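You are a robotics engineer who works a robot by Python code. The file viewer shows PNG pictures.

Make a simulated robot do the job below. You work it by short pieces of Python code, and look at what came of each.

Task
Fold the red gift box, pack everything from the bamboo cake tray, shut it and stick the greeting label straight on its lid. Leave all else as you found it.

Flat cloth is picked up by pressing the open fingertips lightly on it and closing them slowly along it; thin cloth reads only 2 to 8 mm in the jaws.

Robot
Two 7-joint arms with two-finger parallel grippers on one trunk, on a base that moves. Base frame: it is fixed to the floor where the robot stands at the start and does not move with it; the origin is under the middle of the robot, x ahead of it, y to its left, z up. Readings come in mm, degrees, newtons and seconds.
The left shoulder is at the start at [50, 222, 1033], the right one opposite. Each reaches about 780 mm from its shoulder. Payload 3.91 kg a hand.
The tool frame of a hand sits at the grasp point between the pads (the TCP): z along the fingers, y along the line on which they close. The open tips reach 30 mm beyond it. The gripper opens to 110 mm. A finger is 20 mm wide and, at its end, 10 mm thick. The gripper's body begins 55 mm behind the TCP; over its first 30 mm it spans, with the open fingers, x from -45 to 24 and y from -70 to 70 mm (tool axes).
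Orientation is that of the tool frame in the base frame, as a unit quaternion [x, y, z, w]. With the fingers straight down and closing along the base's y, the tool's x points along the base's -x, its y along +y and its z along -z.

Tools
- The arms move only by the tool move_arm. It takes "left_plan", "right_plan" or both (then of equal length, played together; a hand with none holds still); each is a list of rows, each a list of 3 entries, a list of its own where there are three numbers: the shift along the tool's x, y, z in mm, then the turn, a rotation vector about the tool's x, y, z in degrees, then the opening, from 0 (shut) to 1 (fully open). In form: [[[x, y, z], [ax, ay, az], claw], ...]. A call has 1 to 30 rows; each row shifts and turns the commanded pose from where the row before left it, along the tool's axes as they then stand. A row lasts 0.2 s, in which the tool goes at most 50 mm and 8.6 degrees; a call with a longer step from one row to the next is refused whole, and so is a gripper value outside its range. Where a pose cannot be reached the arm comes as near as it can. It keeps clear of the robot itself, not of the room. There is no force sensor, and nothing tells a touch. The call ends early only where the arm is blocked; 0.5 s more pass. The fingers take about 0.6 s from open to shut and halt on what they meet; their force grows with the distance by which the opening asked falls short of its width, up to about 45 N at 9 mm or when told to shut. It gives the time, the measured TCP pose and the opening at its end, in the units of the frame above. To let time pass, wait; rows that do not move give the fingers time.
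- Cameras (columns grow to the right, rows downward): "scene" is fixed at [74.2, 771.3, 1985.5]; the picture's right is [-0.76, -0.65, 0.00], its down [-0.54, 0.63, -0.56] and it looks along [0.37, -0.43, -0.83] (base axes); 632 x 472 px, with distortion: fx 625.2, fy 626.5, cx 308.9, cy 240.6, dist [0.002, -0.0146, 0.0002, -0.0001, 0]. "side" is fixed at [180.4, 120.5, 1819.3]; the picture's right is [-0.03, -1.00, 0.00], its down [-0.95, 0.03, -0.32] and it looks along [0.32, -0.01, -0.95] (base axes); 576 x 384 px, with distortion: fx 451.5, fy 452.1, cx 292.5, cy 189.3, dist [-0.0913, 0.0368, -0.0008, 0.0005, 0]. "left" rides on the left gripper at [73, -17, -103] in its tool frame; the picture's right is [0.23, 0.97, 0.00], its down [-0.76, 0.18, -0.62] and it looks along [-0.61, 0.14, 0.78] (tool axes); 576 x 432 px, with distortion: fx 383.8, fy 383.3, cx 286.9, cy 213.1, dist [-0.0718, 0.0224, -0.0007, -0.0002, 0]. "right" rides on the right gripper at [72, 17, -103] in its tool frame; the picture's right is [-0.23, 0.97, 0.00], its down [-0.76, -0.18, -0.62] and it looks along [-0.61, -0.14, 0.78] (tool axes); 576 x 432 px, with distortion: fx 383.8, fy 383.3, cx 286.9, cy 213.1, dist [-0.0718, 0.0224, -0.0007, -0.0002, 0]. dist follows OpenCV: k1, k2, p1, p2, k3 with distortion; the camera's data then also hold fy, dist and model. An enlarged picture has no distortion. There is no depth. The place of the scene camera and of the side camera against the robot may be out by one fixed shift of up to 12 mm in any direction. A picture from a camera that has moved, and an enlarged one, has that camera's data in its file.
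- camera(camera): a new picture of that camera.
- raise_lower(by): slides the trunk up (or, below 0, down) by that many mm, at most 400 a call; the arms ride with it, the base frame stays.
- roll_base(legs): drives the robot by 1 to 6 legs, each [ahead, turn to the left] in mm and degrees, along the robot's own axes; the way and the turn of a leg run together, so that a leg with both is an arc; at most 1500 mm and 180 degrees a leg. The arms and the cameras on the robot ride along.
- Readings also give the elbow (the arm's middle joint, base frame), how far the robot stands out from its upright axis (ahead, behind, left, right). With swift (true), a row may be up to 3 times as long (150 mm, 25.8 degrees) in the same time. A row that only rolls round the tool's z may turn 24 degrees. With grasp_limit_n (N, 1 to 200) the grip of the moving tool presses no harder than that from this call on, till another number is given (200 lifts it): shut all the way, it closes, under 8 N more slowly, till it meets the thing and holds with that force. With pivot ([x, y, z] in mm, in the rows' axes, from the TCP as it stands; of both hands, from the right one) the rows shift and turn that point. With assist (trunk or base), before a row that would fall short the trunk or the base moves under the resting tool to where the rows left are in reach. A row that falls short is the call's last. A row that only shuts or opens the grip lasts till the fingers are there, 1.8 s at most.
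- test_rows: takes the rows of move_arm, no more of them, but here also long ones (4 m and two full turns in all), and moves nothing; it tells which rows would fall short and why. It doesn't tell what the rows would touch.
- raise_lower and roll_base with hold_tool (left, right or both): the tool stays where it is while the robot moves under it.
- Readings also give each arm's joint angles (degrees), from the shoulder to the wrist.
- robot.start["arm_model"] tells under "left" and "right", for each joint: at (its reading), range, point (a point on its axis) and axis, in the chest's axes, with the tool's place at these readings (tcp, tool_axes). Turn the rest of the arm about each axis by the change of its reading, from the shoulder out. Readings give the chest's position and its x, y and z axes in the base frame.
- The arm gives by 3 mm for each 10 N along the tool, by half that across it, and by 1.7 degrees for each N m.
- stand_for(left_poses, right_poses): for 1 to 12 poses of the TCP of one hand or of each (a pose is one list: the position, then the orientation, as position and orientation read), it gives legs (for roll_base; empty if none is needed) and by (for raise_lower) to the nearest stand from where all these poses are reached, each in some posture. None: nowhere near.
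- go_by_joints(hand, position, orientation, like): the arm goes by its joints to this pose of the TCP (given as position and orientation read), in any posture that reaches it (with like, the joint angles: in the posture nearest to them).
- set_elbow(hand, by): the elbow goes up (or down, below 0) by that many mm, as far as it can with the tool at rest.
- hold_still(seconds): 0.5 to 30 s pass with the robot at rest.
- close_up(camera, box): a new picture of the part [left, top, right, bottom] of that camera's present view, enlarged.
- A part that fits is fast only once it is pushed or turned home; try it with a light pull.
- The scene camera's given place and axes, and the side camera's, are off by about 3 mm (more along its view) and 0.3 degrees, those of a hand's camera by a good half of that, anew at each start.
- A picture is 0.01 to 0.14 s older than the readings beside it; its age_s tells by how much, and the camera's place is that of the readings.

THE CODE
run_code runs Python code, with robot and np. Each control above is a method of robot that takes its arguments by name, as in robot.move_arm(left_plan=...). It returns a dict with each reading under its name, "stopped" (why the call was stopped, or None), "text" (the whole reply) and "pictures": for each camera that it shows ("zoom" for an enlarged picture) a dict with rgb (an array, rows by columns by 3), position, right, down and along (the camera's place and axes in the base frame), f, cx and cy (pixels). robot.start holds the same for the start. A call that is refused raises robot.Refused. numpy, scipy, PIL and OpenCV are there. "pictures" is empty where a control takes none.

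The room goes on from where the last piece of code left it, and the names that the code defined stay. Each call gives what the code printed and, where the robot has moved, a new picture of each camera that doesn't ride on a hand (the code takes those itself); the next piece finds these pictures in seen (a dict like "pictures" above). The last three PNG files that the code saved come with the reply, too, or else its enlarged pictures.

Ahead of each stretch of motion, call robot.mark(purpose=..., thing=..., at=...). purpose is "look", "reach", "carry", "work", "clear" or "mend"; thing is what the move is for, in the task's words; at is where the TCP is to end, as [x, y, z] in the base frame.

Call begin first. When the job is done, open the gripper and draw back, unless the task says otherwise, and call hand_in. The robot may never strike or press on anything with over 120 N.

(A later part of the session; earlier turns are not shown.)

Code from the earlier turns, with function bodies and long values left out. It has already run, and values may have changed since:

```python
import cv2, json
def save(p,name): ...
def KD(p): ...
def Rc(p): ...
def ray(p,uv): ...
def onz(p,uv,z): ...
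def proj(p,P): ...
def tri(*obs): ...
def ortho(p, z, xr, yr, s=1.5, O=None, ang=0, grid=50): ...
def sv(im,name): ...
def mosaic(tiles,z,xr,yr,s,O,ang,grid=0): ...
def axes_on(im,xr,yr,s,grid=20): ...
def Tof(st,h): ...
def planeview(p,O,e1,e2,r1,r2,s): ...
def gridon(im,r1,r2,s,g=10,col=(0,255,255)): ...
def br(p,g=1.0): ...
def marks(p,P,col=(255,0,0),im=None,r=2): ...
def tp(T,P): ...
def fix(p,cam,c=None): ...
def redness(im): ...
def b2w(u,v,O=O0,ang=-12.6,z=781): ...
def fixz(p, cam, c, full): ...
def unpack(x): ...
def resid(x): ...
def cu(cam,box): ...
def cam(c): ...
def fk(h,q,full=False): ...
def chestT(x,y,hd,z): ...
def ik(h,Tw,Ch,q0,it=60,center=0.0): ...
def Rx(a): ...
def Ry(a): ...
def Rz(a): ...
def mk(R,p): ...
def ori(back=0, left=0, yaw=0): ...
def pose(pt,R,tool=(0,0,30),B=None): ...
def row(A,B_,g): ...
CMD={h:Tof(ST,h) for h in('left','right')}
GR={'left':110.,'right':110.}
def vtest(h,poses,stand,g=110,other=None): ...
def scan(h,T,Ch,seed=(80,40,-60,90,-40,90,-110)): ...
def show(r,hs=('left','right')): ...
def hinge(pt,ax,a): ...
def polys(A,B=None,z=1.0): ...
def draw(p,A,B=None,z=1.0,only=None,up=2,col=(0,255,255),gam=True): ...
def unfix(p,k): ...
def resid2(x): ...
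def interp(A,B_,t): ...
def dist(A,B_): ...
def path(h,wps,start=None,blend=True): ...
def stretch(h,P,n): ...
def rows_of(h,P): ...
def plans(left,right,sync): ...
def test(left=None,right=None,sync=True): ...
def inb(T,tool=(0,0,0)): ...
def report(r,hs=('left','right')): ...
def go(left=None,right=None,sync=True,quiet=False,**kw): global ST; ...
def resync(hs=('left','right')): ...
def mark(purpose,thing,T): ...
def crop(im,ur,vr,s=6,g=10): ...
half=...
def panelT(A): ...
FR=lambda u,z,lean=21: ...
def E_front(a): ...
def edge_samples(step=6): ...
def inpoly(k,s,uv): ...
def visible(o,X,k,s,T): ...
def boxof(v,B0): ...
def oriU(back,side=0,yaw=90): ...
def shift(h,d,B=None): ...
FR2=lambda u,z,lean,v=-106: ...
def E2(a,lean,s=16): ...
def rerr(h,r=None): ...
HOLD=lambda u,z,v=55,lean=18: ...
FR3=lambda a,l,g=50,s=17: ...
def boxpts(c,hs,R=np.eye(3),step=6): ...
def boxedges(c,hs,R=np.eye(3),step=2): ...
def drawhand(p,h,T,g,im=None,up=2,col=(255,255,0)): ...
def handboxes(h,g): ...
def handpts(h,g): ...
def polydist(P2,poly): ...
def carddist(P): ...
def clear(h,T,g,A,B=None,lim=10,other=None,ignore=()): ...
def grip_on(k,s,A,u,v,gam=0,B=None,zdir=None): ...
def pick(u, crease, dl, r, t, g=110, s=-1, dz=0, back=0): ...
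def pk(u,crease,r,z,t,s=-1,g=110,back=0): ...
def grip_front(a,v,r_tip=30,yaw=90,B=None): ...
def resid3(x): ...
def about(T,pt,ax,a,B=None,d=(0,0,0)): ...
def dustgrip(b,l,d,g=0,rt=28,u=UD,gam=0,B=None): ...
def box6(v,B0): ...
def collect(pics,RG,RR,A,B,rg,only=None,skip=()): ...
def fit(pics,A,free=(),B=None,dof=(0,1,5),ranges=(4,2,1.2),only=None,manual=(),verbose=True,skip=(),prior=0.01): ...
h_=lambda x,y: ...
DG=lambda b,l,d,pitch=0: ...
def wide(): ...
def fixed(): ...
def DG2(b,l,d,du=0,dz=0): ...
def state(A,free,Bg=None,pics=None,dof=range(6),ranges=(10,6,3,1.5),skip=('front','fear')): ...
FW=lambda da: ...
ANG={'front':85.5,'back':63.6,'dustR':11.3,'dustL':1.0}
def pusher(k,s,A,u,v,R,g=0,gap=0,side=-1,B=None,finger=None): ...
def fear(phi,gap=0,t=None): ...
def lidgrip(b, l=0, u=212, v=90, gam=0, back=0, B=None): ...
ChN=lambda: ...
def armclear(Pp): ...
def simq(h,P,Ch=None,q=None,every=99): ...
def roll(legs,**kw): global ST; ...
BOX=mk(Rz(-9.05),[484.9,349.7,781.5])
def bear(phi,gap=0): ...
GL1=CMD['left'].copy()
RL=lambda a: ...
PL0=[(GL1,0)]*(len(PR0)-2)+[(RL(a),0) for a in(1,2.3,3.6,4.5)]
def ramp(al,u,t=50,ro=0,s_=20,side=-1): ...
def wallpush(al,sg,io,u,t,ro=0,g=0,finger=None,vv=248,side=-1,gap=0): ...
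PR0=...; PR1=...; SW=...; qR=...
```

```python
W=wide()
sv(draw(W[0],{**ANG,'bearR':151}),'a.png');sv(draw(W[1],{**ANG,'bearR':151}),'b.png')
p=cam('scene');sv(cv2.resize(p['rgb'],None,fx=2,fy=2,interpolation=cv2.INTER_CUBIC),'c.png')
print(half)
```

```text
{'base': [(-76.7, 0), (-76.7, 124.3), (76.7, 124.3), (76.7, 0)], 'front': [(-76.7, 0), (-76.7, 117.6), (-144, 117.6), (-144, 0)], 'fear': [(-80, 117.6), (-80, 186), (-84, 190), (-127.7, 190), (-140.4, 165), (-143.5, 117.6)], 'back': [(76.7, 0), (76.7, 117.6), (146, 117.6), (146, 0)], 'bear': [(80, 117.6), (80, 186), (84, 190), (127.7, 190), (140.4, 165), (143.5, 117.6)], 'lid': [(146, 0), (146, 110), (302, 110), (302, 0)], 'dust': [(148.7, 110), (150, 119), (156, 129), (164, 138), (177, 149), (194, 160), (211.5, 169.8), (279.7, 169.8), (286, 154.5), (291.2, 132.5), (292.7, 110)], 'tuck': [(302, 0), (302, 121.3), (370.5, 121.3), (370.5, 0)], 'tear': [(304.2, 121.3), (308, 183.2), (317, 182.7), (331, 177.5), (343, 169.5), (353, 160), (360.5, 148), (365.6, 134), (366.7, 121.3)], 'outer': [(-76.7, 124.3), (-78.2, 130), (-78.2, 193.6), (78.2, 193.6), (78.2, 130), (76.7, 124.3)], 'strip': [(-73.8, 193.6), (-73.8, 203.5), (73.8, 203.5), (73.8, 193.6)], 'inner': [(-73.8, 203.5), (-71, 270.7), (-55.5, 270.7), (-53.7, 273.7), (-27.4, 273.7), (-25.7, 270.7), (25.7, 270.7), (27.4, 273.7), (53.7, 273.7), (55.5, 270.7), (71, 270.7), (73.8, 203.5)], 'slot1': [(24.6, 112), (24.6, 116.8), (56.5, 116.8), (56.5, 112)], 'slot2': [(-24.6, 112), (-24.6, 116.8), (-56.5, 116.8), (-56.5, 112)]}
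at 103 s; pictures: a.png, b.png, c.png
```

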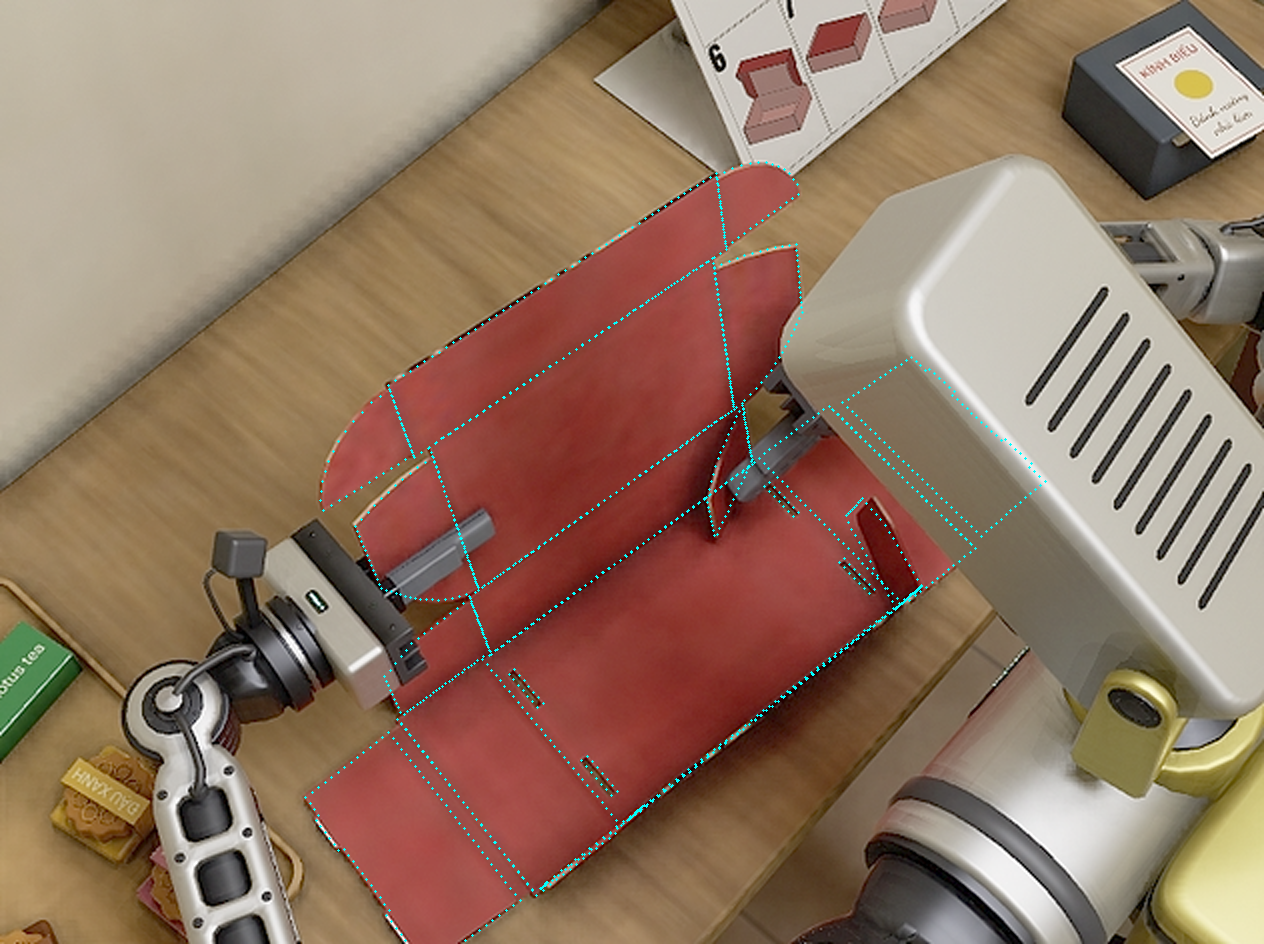

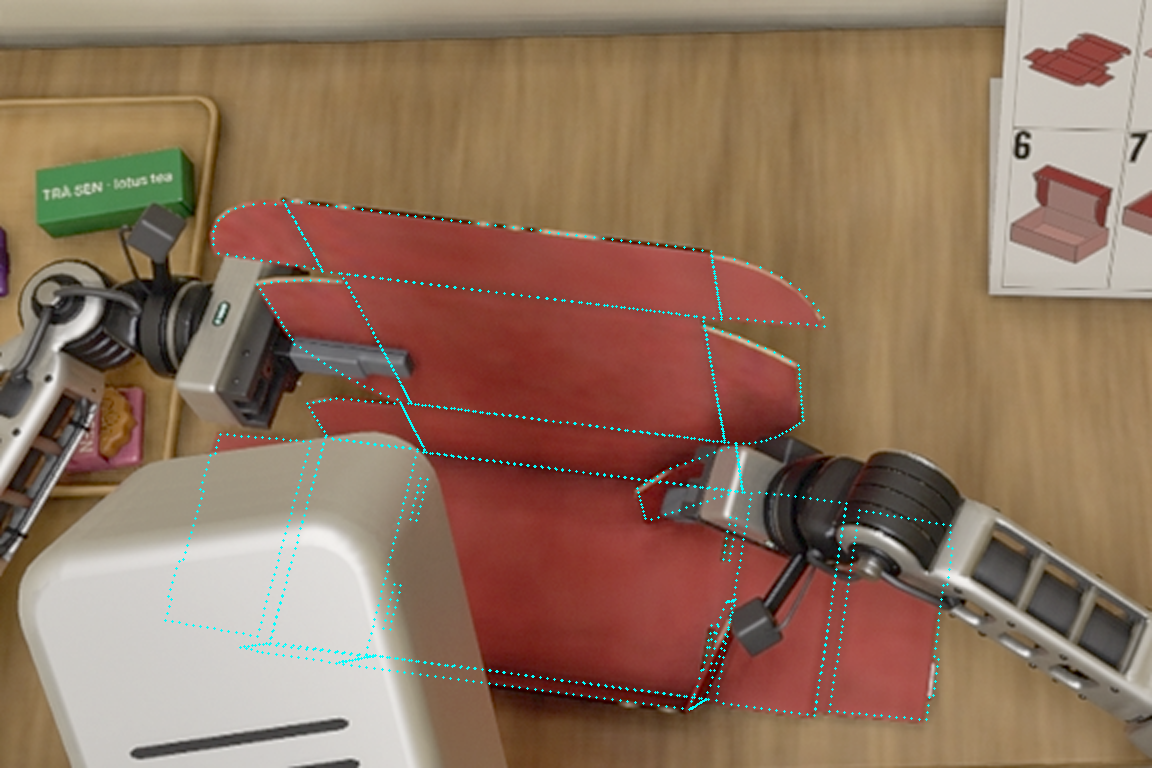

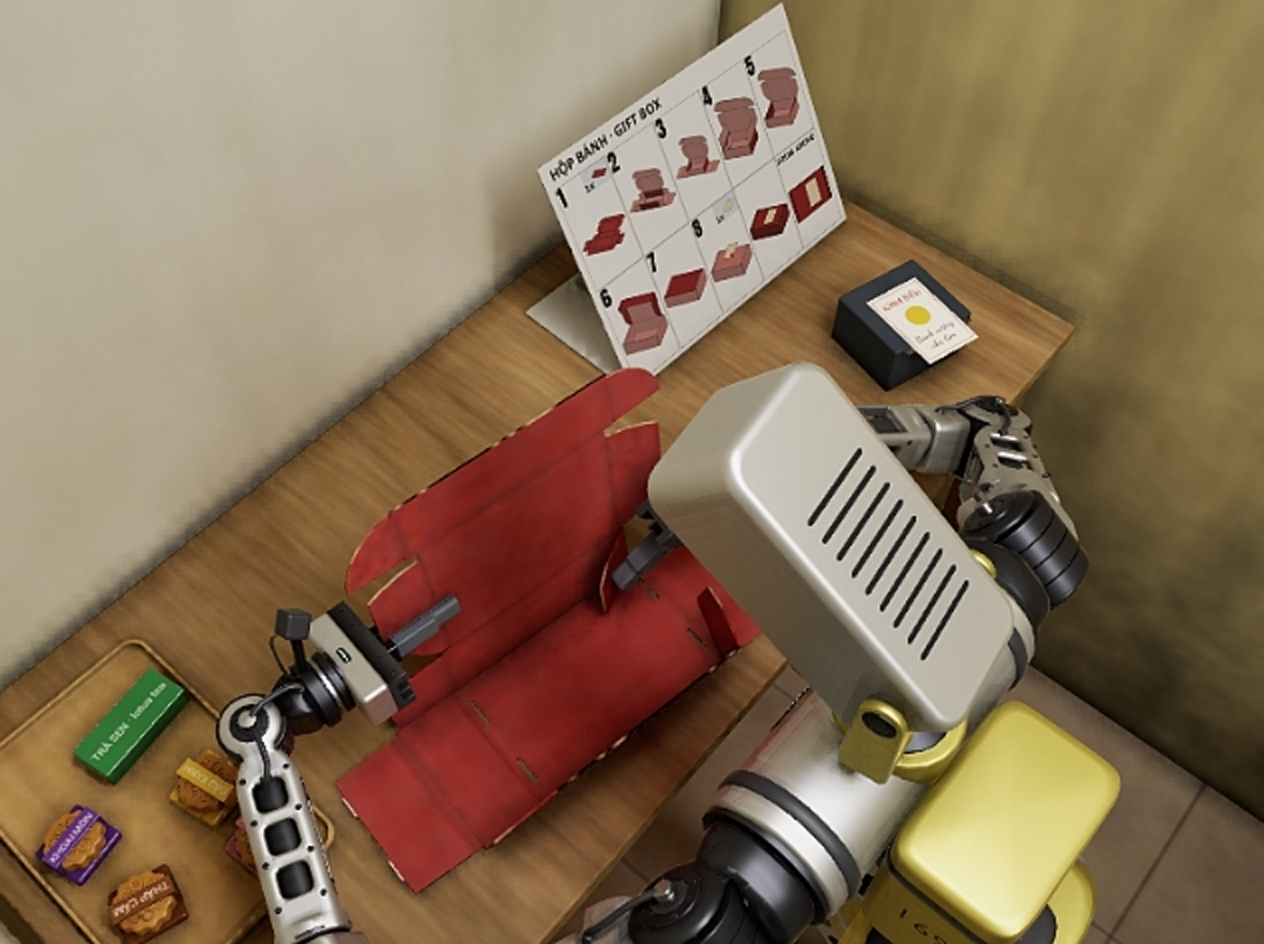

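```python
PL0=[(GL1,0)]*(len(PR0)-4)+[(RL(a),0) for a in (1,2.3,3.6,4.5)]
mark('reach','right side wall of the red gift box',PR0[-1][0])
go(left=PL0,right=PR0,sync=False)
W=wide();pr=cam('right');pl=cam('left')
Bt=BOX@hinge((0,310,140),(-1,0,0),4.5)
sv(draw(W[0],ANG,Bt),'a.png');sv(draw(W[1],ANG,Bt),'b.png');sv(draw(pr,ANG,Bt),'c.png')
print(tp(np.linalg.inv(BOX)@Bt,[(0,-270.7,0),(0,270.7,0),(0,124,0),(0,-124,0)]))
```

```text
stopped None t 106.1 chest [144.0, 324.0, 1031.0] out [527.0, 293.0, 503.0, 579.0]
  left tip(box) [ 97.1  89.8 151.1] meas-cmd(box) [ 0.5 -0.2 -0.9] ang 0.3 w 2.3 q [ 47  47 -46  86 -26  72 -77] elbow [362.5, 753.5, 894.5]
  right tip(box) [  47.9 -288.7   13.5] meas-cmd(box) [-0.1 -0.7 -0.5] ang 0.2 w 0.0 q [   1   93  -22  113  -41   53 -146] elbow [204.4, -197.5, 1037.9]
[[  -0.  -279.9   46. ]
 [  -0.   259.8    3.5]
 [  -0.   113.6   15. ]
 [  -0.  -133.6   34.5]]
at 106 s; pictures: scene, side, a.png, b.png, c.png
```

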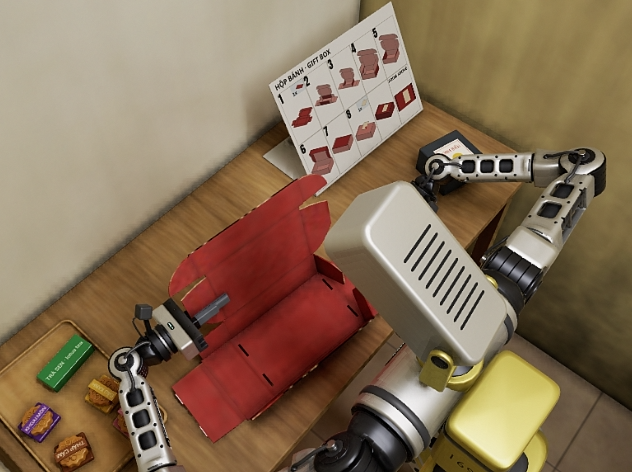

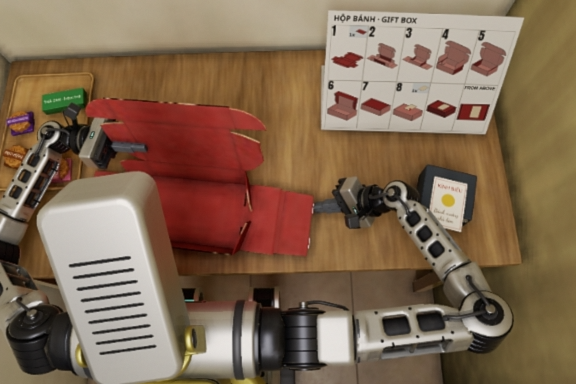

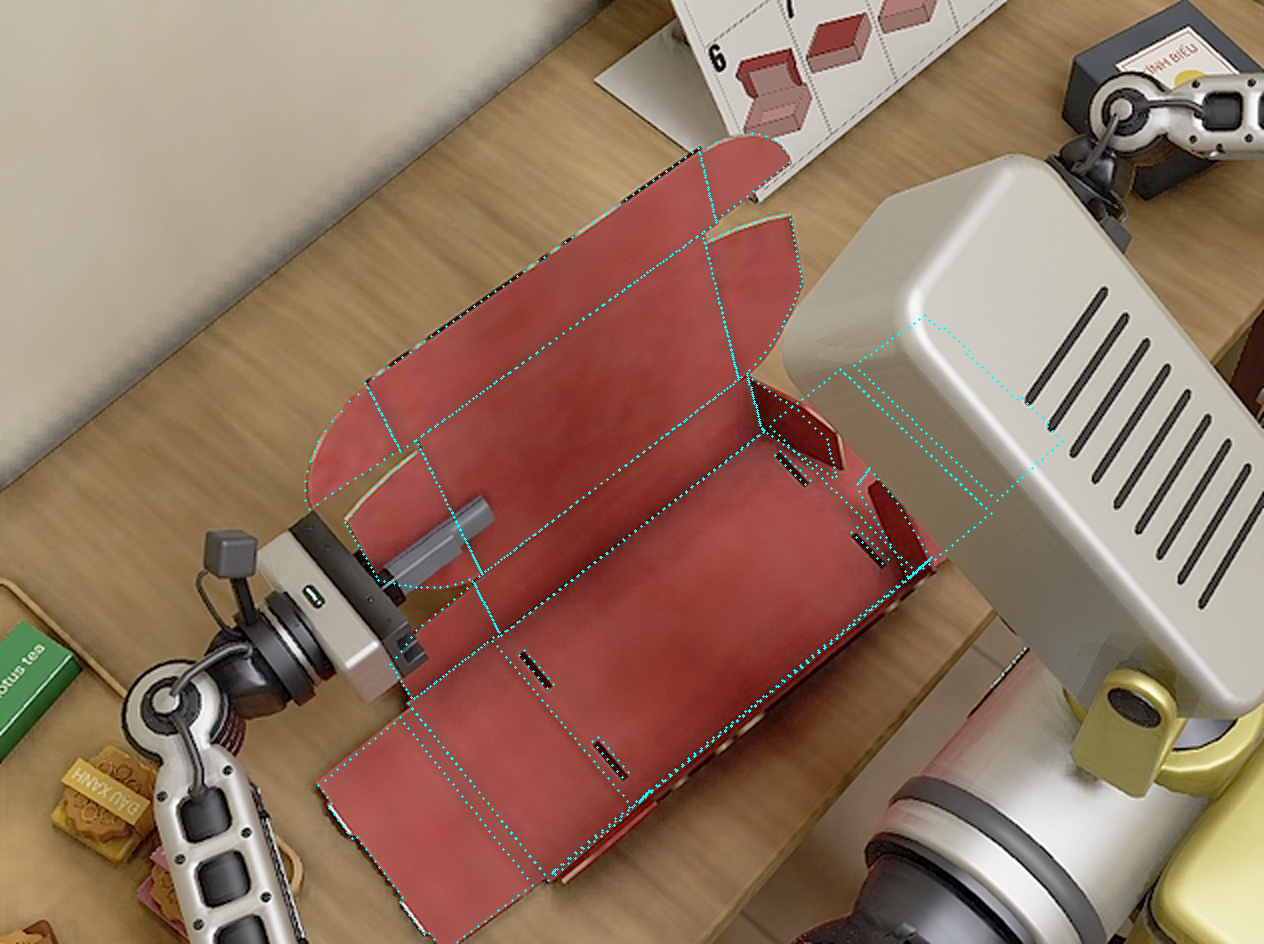

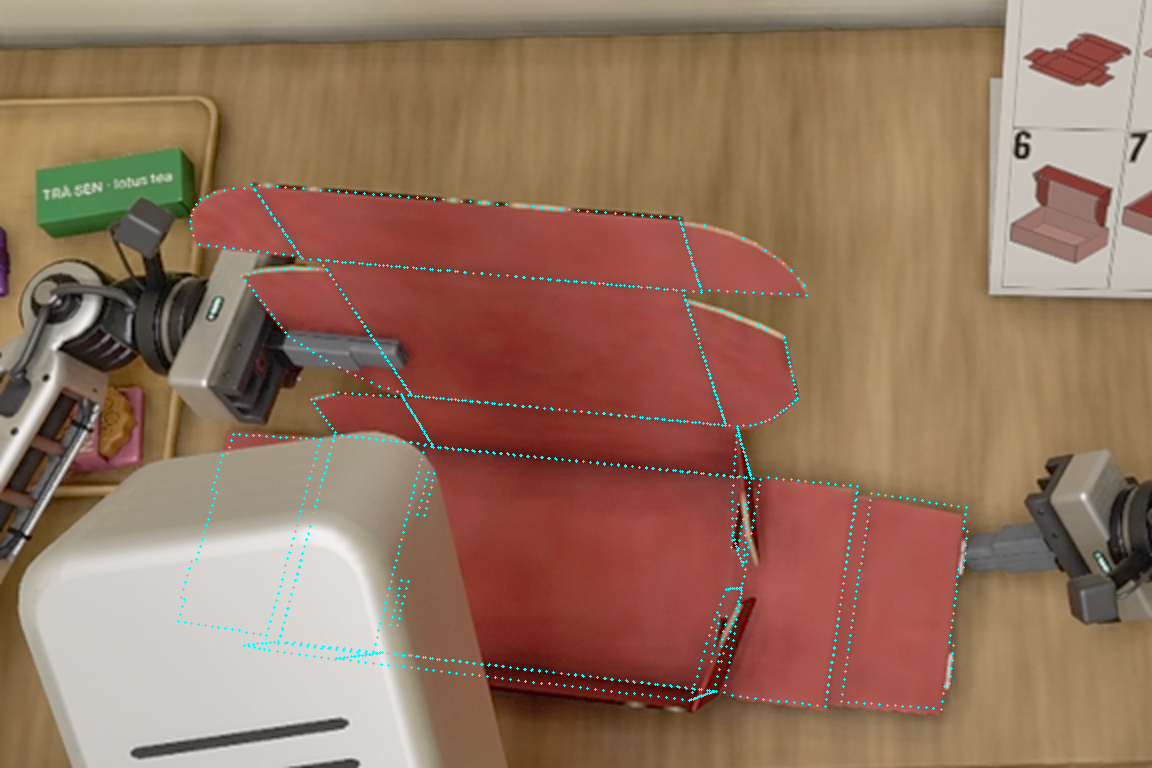

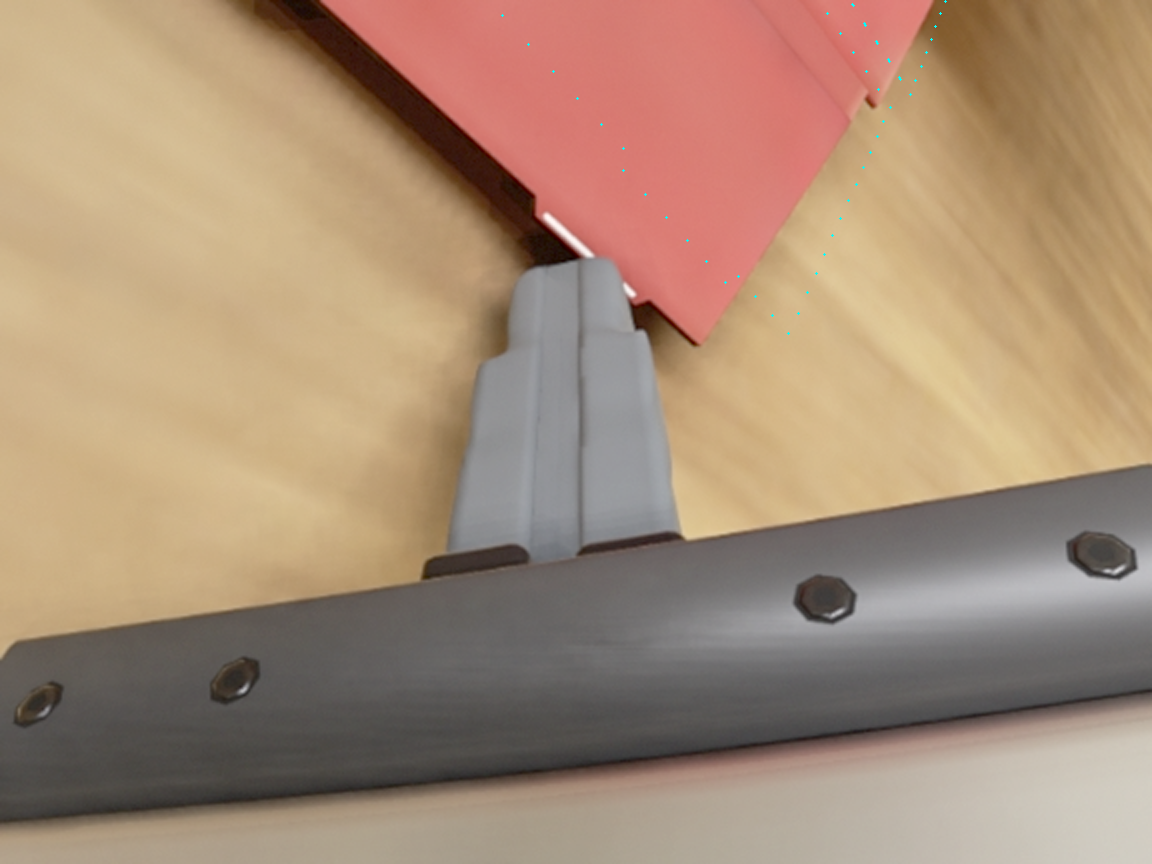

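```python
pr=cam('right')
print(pr.get('age_s'))
B1,A1=state({**ANG,'bearR':76,'fearR':76,'front':68},['back','lid','outerR','outerL'],Bt,W+fixed()[:4],skip=('front','fear','bear'))
# corner of the inner flap in hand camera: (699,344)/2 ; strip corner (876,106)/2
for px,(u,v) in (((699/2-.5,344/2-.5),(71,270.7)),((876/2-.5,106/2-.5),(78.2,193.6))):
    for z in (10,15,20,25,30,35,40):
        X=onz(pr,px,BOX[2,3]+z);print(z,tp(np.linalg.inv(BOX),np.ravel(X)).round(1),end='; ')
    print()
    print('model',tp(np.linalg.inv(BOX)@B1@panelT(A1)['inner' if v>200 else 'outer',-1],(u,-v,1.5)))
sv(draw(pr,A1,B1),'c.png');sv(draw(W[1],A1,B1),'b.png')
```

```text
0.069
pose [483.8 339.8 800.2] yaw -8.66 pitch -4.2 roll -4.2 {'back': 77.6, 'lid': 0.2, 'outerR': -8.3, 'outerL': 2.7} n 778 med 0.24 {'dustL': 70, 'dustR': 109, 'tuckL': 67, 'tuckR': 76, 'tearR': 60, 'tearL': 53, 'outerR': 26, 'outerL': 10, 'stripL': 5, 'innerL': 81, 'slot1L': 36, 'slot1R': 28, 'slot2L': 36, 'slot2R': 27, 'stripR': 2, 'innerR': 34}
[[-76.2, 113.2, 4.1], [-75.9, -134.1, 22.2], [76.8, 114.3, 15.2], [77.1, -133.1, 33.3]]
10 [  79.9 -270.5   10. ]; 15 [  76.5 -273.8   15. ]; 20 [  73.2 -277.1   20. ]; 25 [  69.8 -280.4   25. ]; 30 [  66.4 -283.7   30. ]; 35 [  63. -287.   35.]; 40 [  59.6 -290.3   40. ]; 
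model [  73.1 -279.4   23.9]
10 [  95.4 -171.3   10. ]; 15 [  91.4 -178.4   15. ]; 20 [  87.4 -185.6   20. ]; 25 [  83.4 -192.7   25. ]; 30 [  79.4 -199.8   30. ]; 35 [  75.5 -207.    35. ]; 40 [  71.5 -214.1   40. ]; 
model [  79.3 -202.5   29.9]
at 106 s; pictures: c.png, b.png
```

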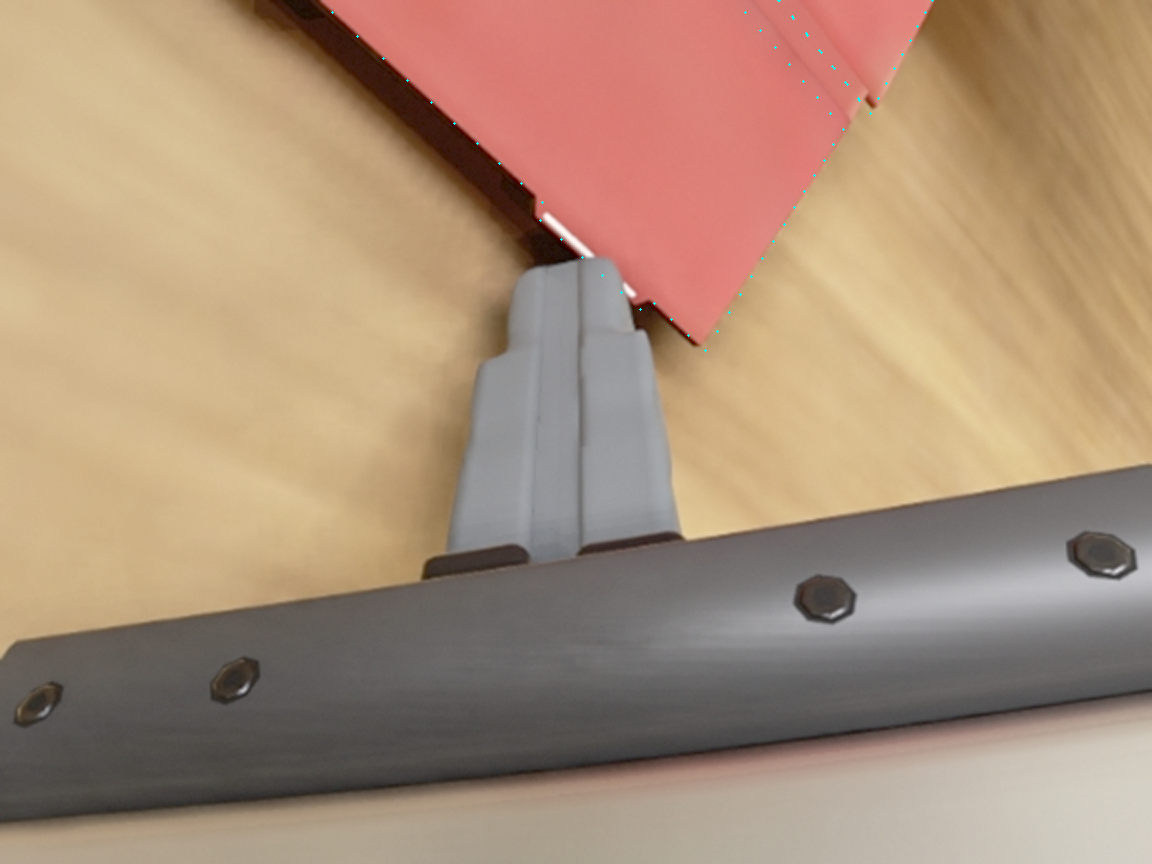

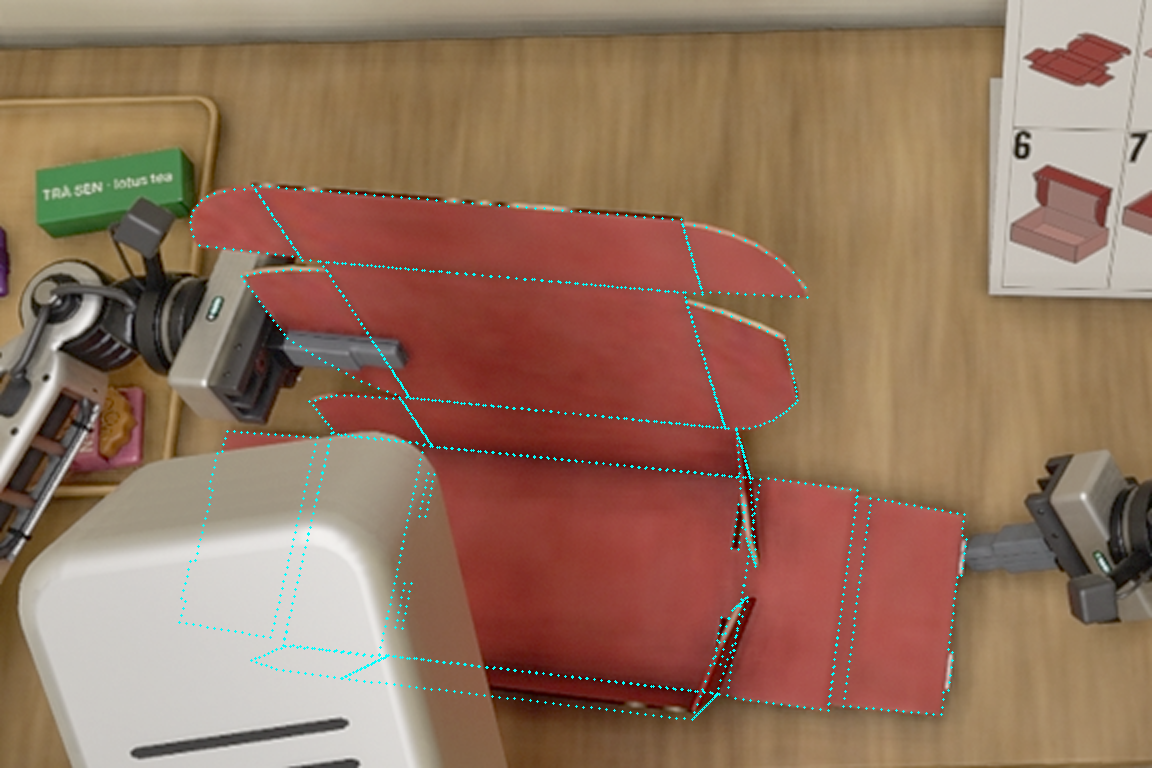

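```python
T=shift('right',(0,-7,-0.5))
mark('reach','right side wall of the red gift box',T)
go(left=[(RL(4.8),0)],right=[(T,0)],sync=False)
W=wide();pr=cam('right')
Bt=BOX@hinge((0,310,140),(-1,0,0),4.8)
B1,A1=state({**ANG,'bearR':76,'fearR':76,'front':68},['back','lid','outerR','outerL'],Bt,W+fixed()[:4],skip=('front','fear','bear'))
print('model',tp(np.linalg.inv(BOX)@B1@panelT(A1)['inner',-1],[(71,-270.7,0),(48,-273.7,0),(-48,-273.7,0)]))
sv(draw(pr,A1,B1),'c.png');sv(draw(W[1],A1,B1),'b.png')
```

```text
stopped None t 106.6 chest [144.0, 324.0, 1030.9] out [527.0, 293.0, 502.0, 579.0]
  left tip(box) [ 97.6  89.5 153.2] meas-cmd(box) [ 1.2 -0.6 -0.1] ang 0.3 w 2.3 q [ 46  47 -46  85 -26  72 -77] elbow [364.7, 749.3, 896.6]
  right tip(box) [  47.6 -294.6   12.9] meas-cmd(box) [-0.3  0.4 -0.6] ang 0.3 w 0.0 q [   1   94  -23  113  -39   53 -148] elbow [207.1, -197.6, 1048.5]
pose [483.9 338.3 802.8] yaw -8.69 pitch -4.3 roll -4.9 {'back': 77.6, 'lid': 0.3, 'outerR': -1.7, 'outerL': 3.1} n 770 med 0.26 {'dustL': 71, 'dustR': 107, 'tuckL': 67, 'tuckR': 76, 'tearL': 52, 'tearR': 53, 'outerR': 24, 'outerL': 10, 'stripL': 5, 'innerL': 81, 'slot1L': 36, 'slot1R': 25, 'slot2L': 36, 'slot2R': 26, 'stripR': 2, 'innerR': 34}
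[[-75.7, 111.7, 5.0], [-75.7, -135.4, 26.3], [77.3, 112.6, 16.4], [77.2, -134.5, 37.7]]
model [[  71.9 -281.    45.5]
 [  48.9 -284.1   44. ]
 [ -46.8 -284.7   36.8]]
at 107 s; pictures: scene, side, c.png, b.png
```

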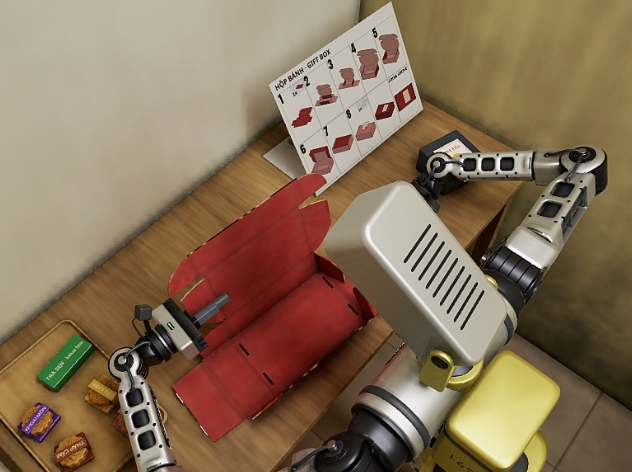

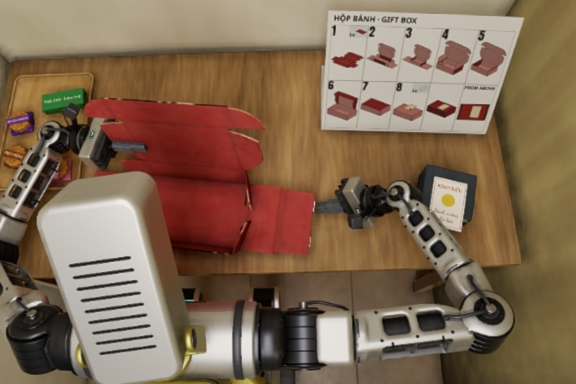

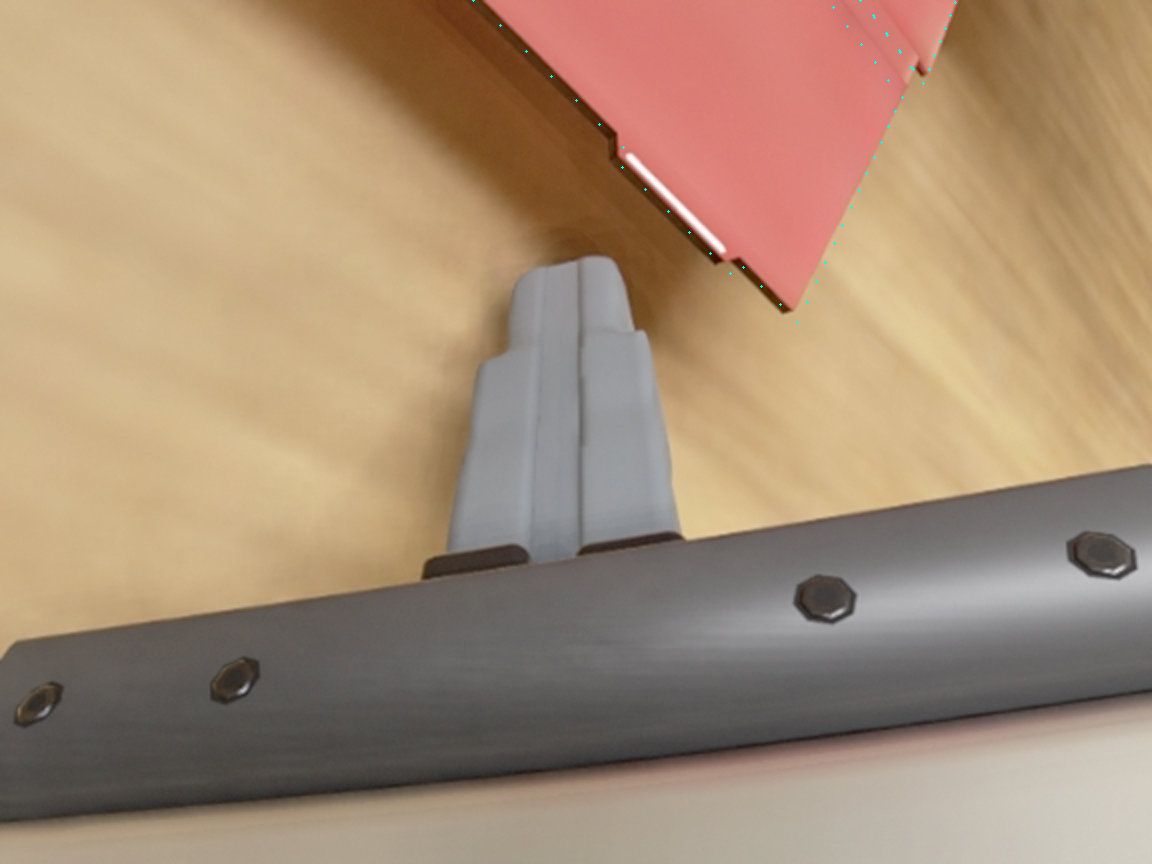

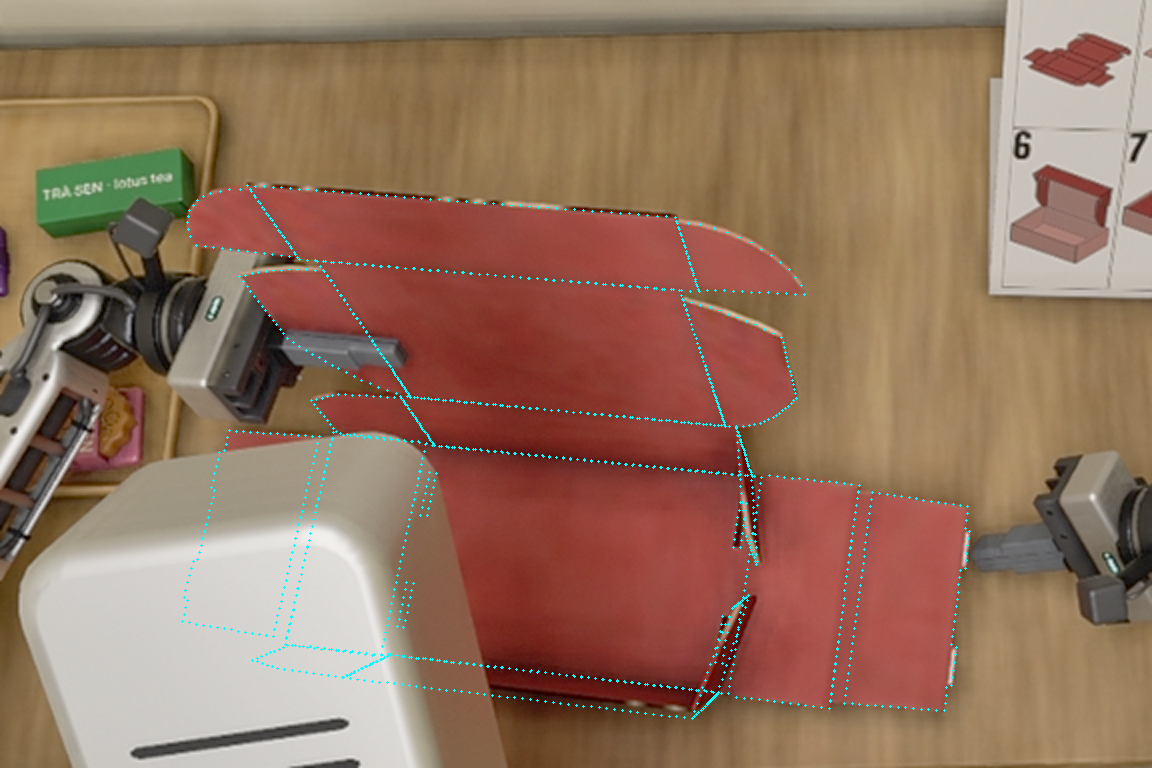

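```python
Pa=PR1[:13]
La=[(RL(4.8),0)]*2+[(RL(a),0) for a in (4.2,3.0,1.8,0.7,0)]+[(GL1,0)]*(len(Pa)-7)
mark('work','right side wall of the red gift box',Pa[-1][0])
go(left=La,right=Pa,sync=False)
W=wide();pr=cam('right');pl=cam('left')
ANG.update(front=68,fearR=78,bearR=78)
B1,A1=state({**ANG,'outerR':62},['back','lid','outerR','stripR','innerR'],BOX,W+fixed()[:4],skip=('front','fear','bear'))
sv(draw(W[0],A1,B1),'a.png');sv(draw(pr,A1,B1),'c.png');sv(draw(W[1],A1,B1),'b.png')
```

```text
stopped None t 109.6 chest [143.9, 324.0, 1030.9] out [528.0, 293.0, 504.0, 574.0]
  left tip(box) [ 97.4  89.4 135.3] meas-cmd(box) [ 1.1 -0.3  0.5] ang 0.3 w 2.3 q [ 48  47 -48  85 -29  73 -76] elbow [367.3, 755.6, 899.8]
  right tip(box) [  20.3 -174.5  114.9] meas-cmd(box) [-1.7 -1.1  0. ] ang 0.2 w 0.0 q [  29   71  -20  132  -69   67 -124] elbow [253.6, -176.5, 952.5]
pose [480.9 351.8 782.6] yaw -10.07 pitch -0.7 roll -0.3 {'back': 78.8, 'lid': 2.3, 'outerR': 64.7, 'stripR': 195.9, 'innerR': -124.0} n 685 med 0.25 {'dustL': 69, 'dustR': 93, 'tuckL': 70, 'tuckR': 80, 'tearR': 61, 'tearL': 51, 'outerL': 6, 'outerR': 7, 'stripL': 5, 'innerL': 58, 'innerR': 3, 'slot1L': 35, 'slot1R': 31, 'slot2L': 35, 'slot2R': 20}
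[[-78.7, 126.8, -0.4], [-83.2, -121.1, 0.8], [74.7, 124.1, 1.5], [70.2, -123.9, 2.6]]
at 110 s; pictures: scene, side, a.png, c.png, b.png
```

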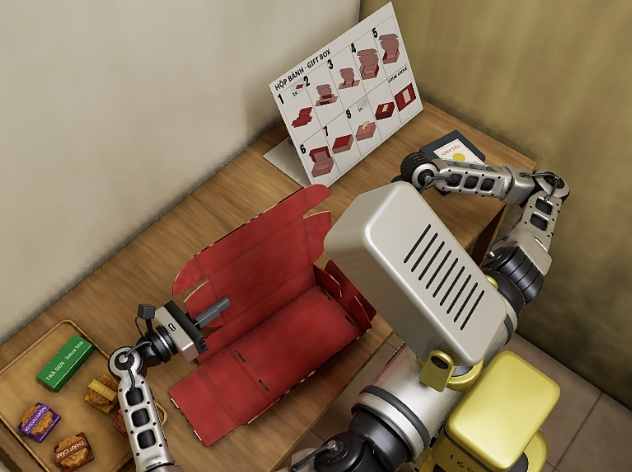

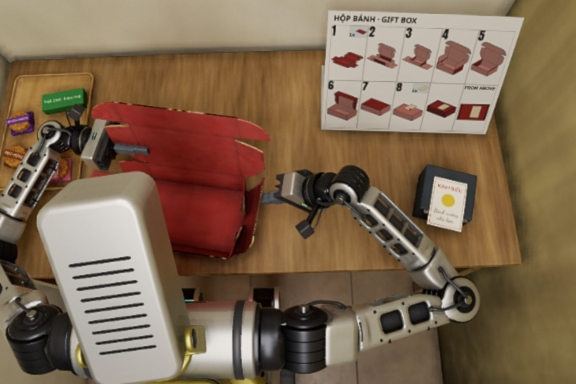

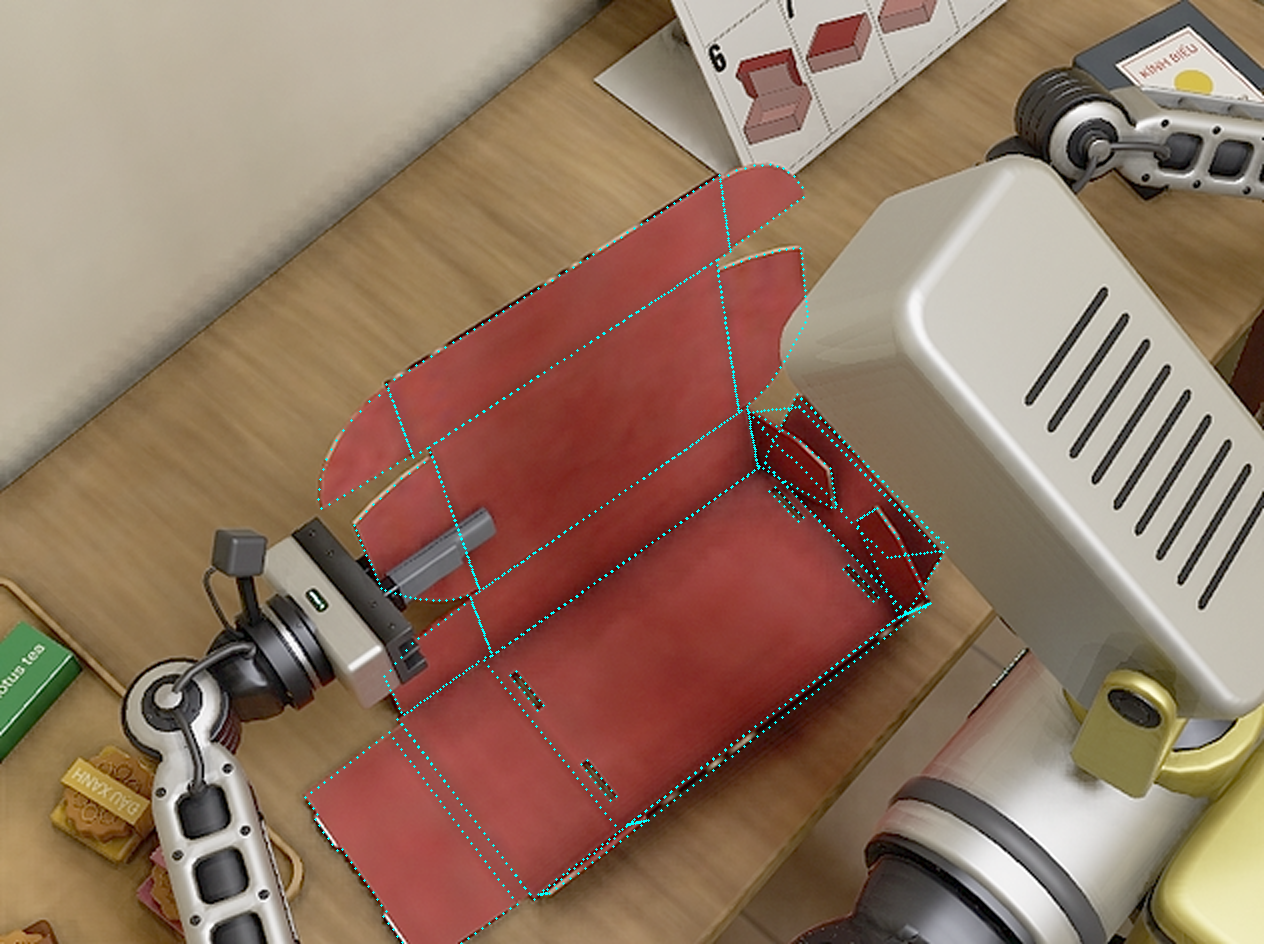

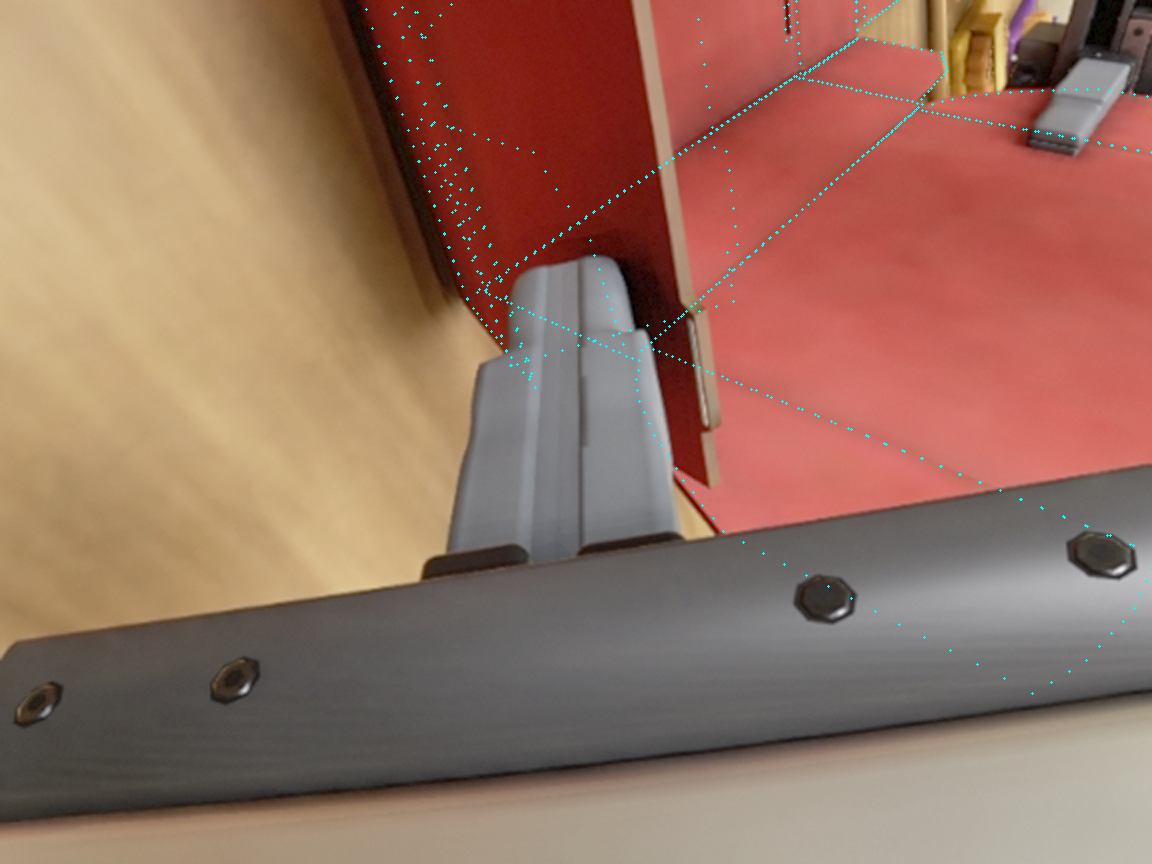

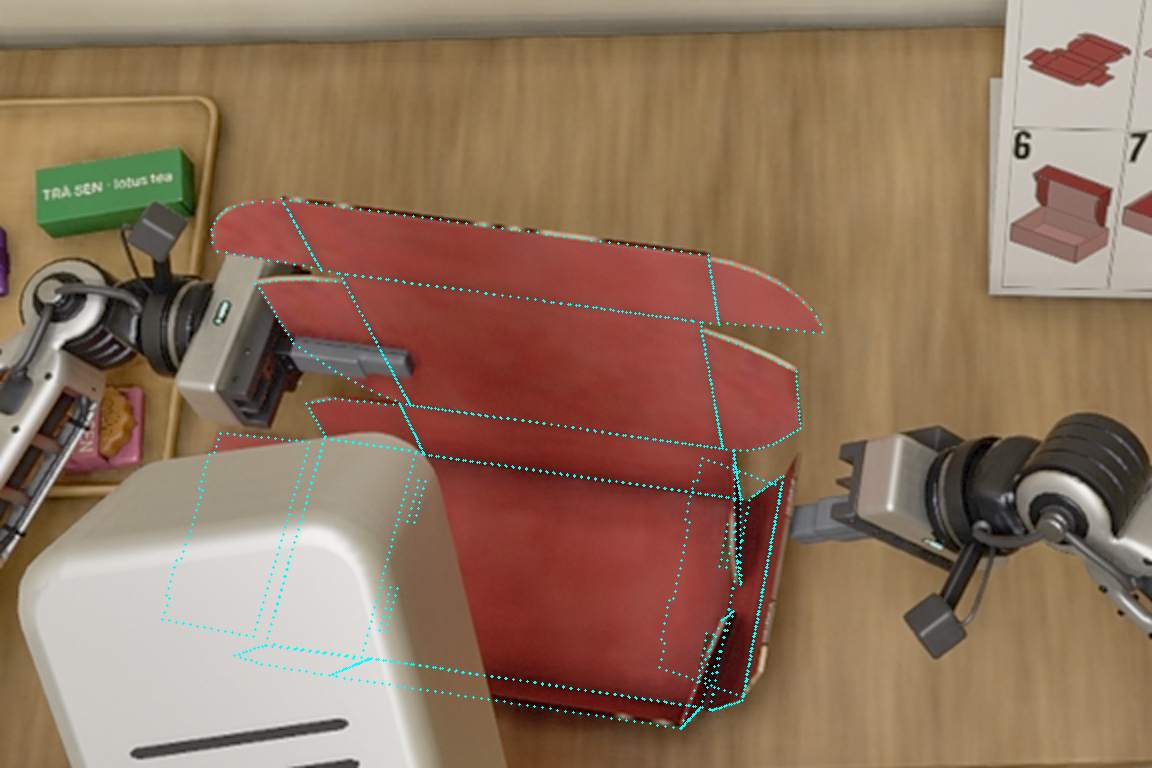

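```python
def uv2(x,y,up=2): return np.array([x/up-.5,y/up-.5])
man=[(pr,'inner',-1,(71,270.7),uv2(712,485)),(pr,'inner',-1,(53.7,273.7),uv2(715,425)),(pr,'inner',-1,(27.4,273.7),uv2(701,308)),
 (W[1],'inner',-1,(71,270.7),uv2(800,456)),(W[1],'inner',-1,(-71,270.7),uv2(761,678)),(W[1],'outer',-1,(-78.2,193.6),uv2(745,700)),(W[1],'outer',-1,(78.2,193.6),uv2(784,479))]
A0={**A1,'outerR':63,'stripR':8,'innerR':5,'front':72}
B2,A2=fit(W+[pr],A0,['outerR','stripR','innerR'],B=B1,dof=(),ranges=(),manual=man,prior=0.05)
sv(draw(pr,A2,B2),'c.png');sv(draw(W[1],A2,B2),'b.png');sv(draw(pl,A2,B2),'a.png')
print(tp(np.linalg.inv(BOX)@B2@panelT(A2)['inner',-1],[(71,-270.7,0),(71,-203.5,0)]))
```

```text
pose [480.9 351.8 782.6] yaw -10.07 pitch -0.7 roll -0.3 {'outerR': 63.6, 'stripR': -16.1, 'innerR': 34.3} n 0 med 0.00 {}
  manual res [ 0.3  0.2 -0.1  0.6 -0.7  0.9  0.  -1.7 -0.2 -3.9 -0.3  0.9  1.  -1.6]
[[  62.  -171.1  139.3]
 [  63.  -161.9   72.8]]
at 110 s; pictures: c.png, b.png, a.png
```

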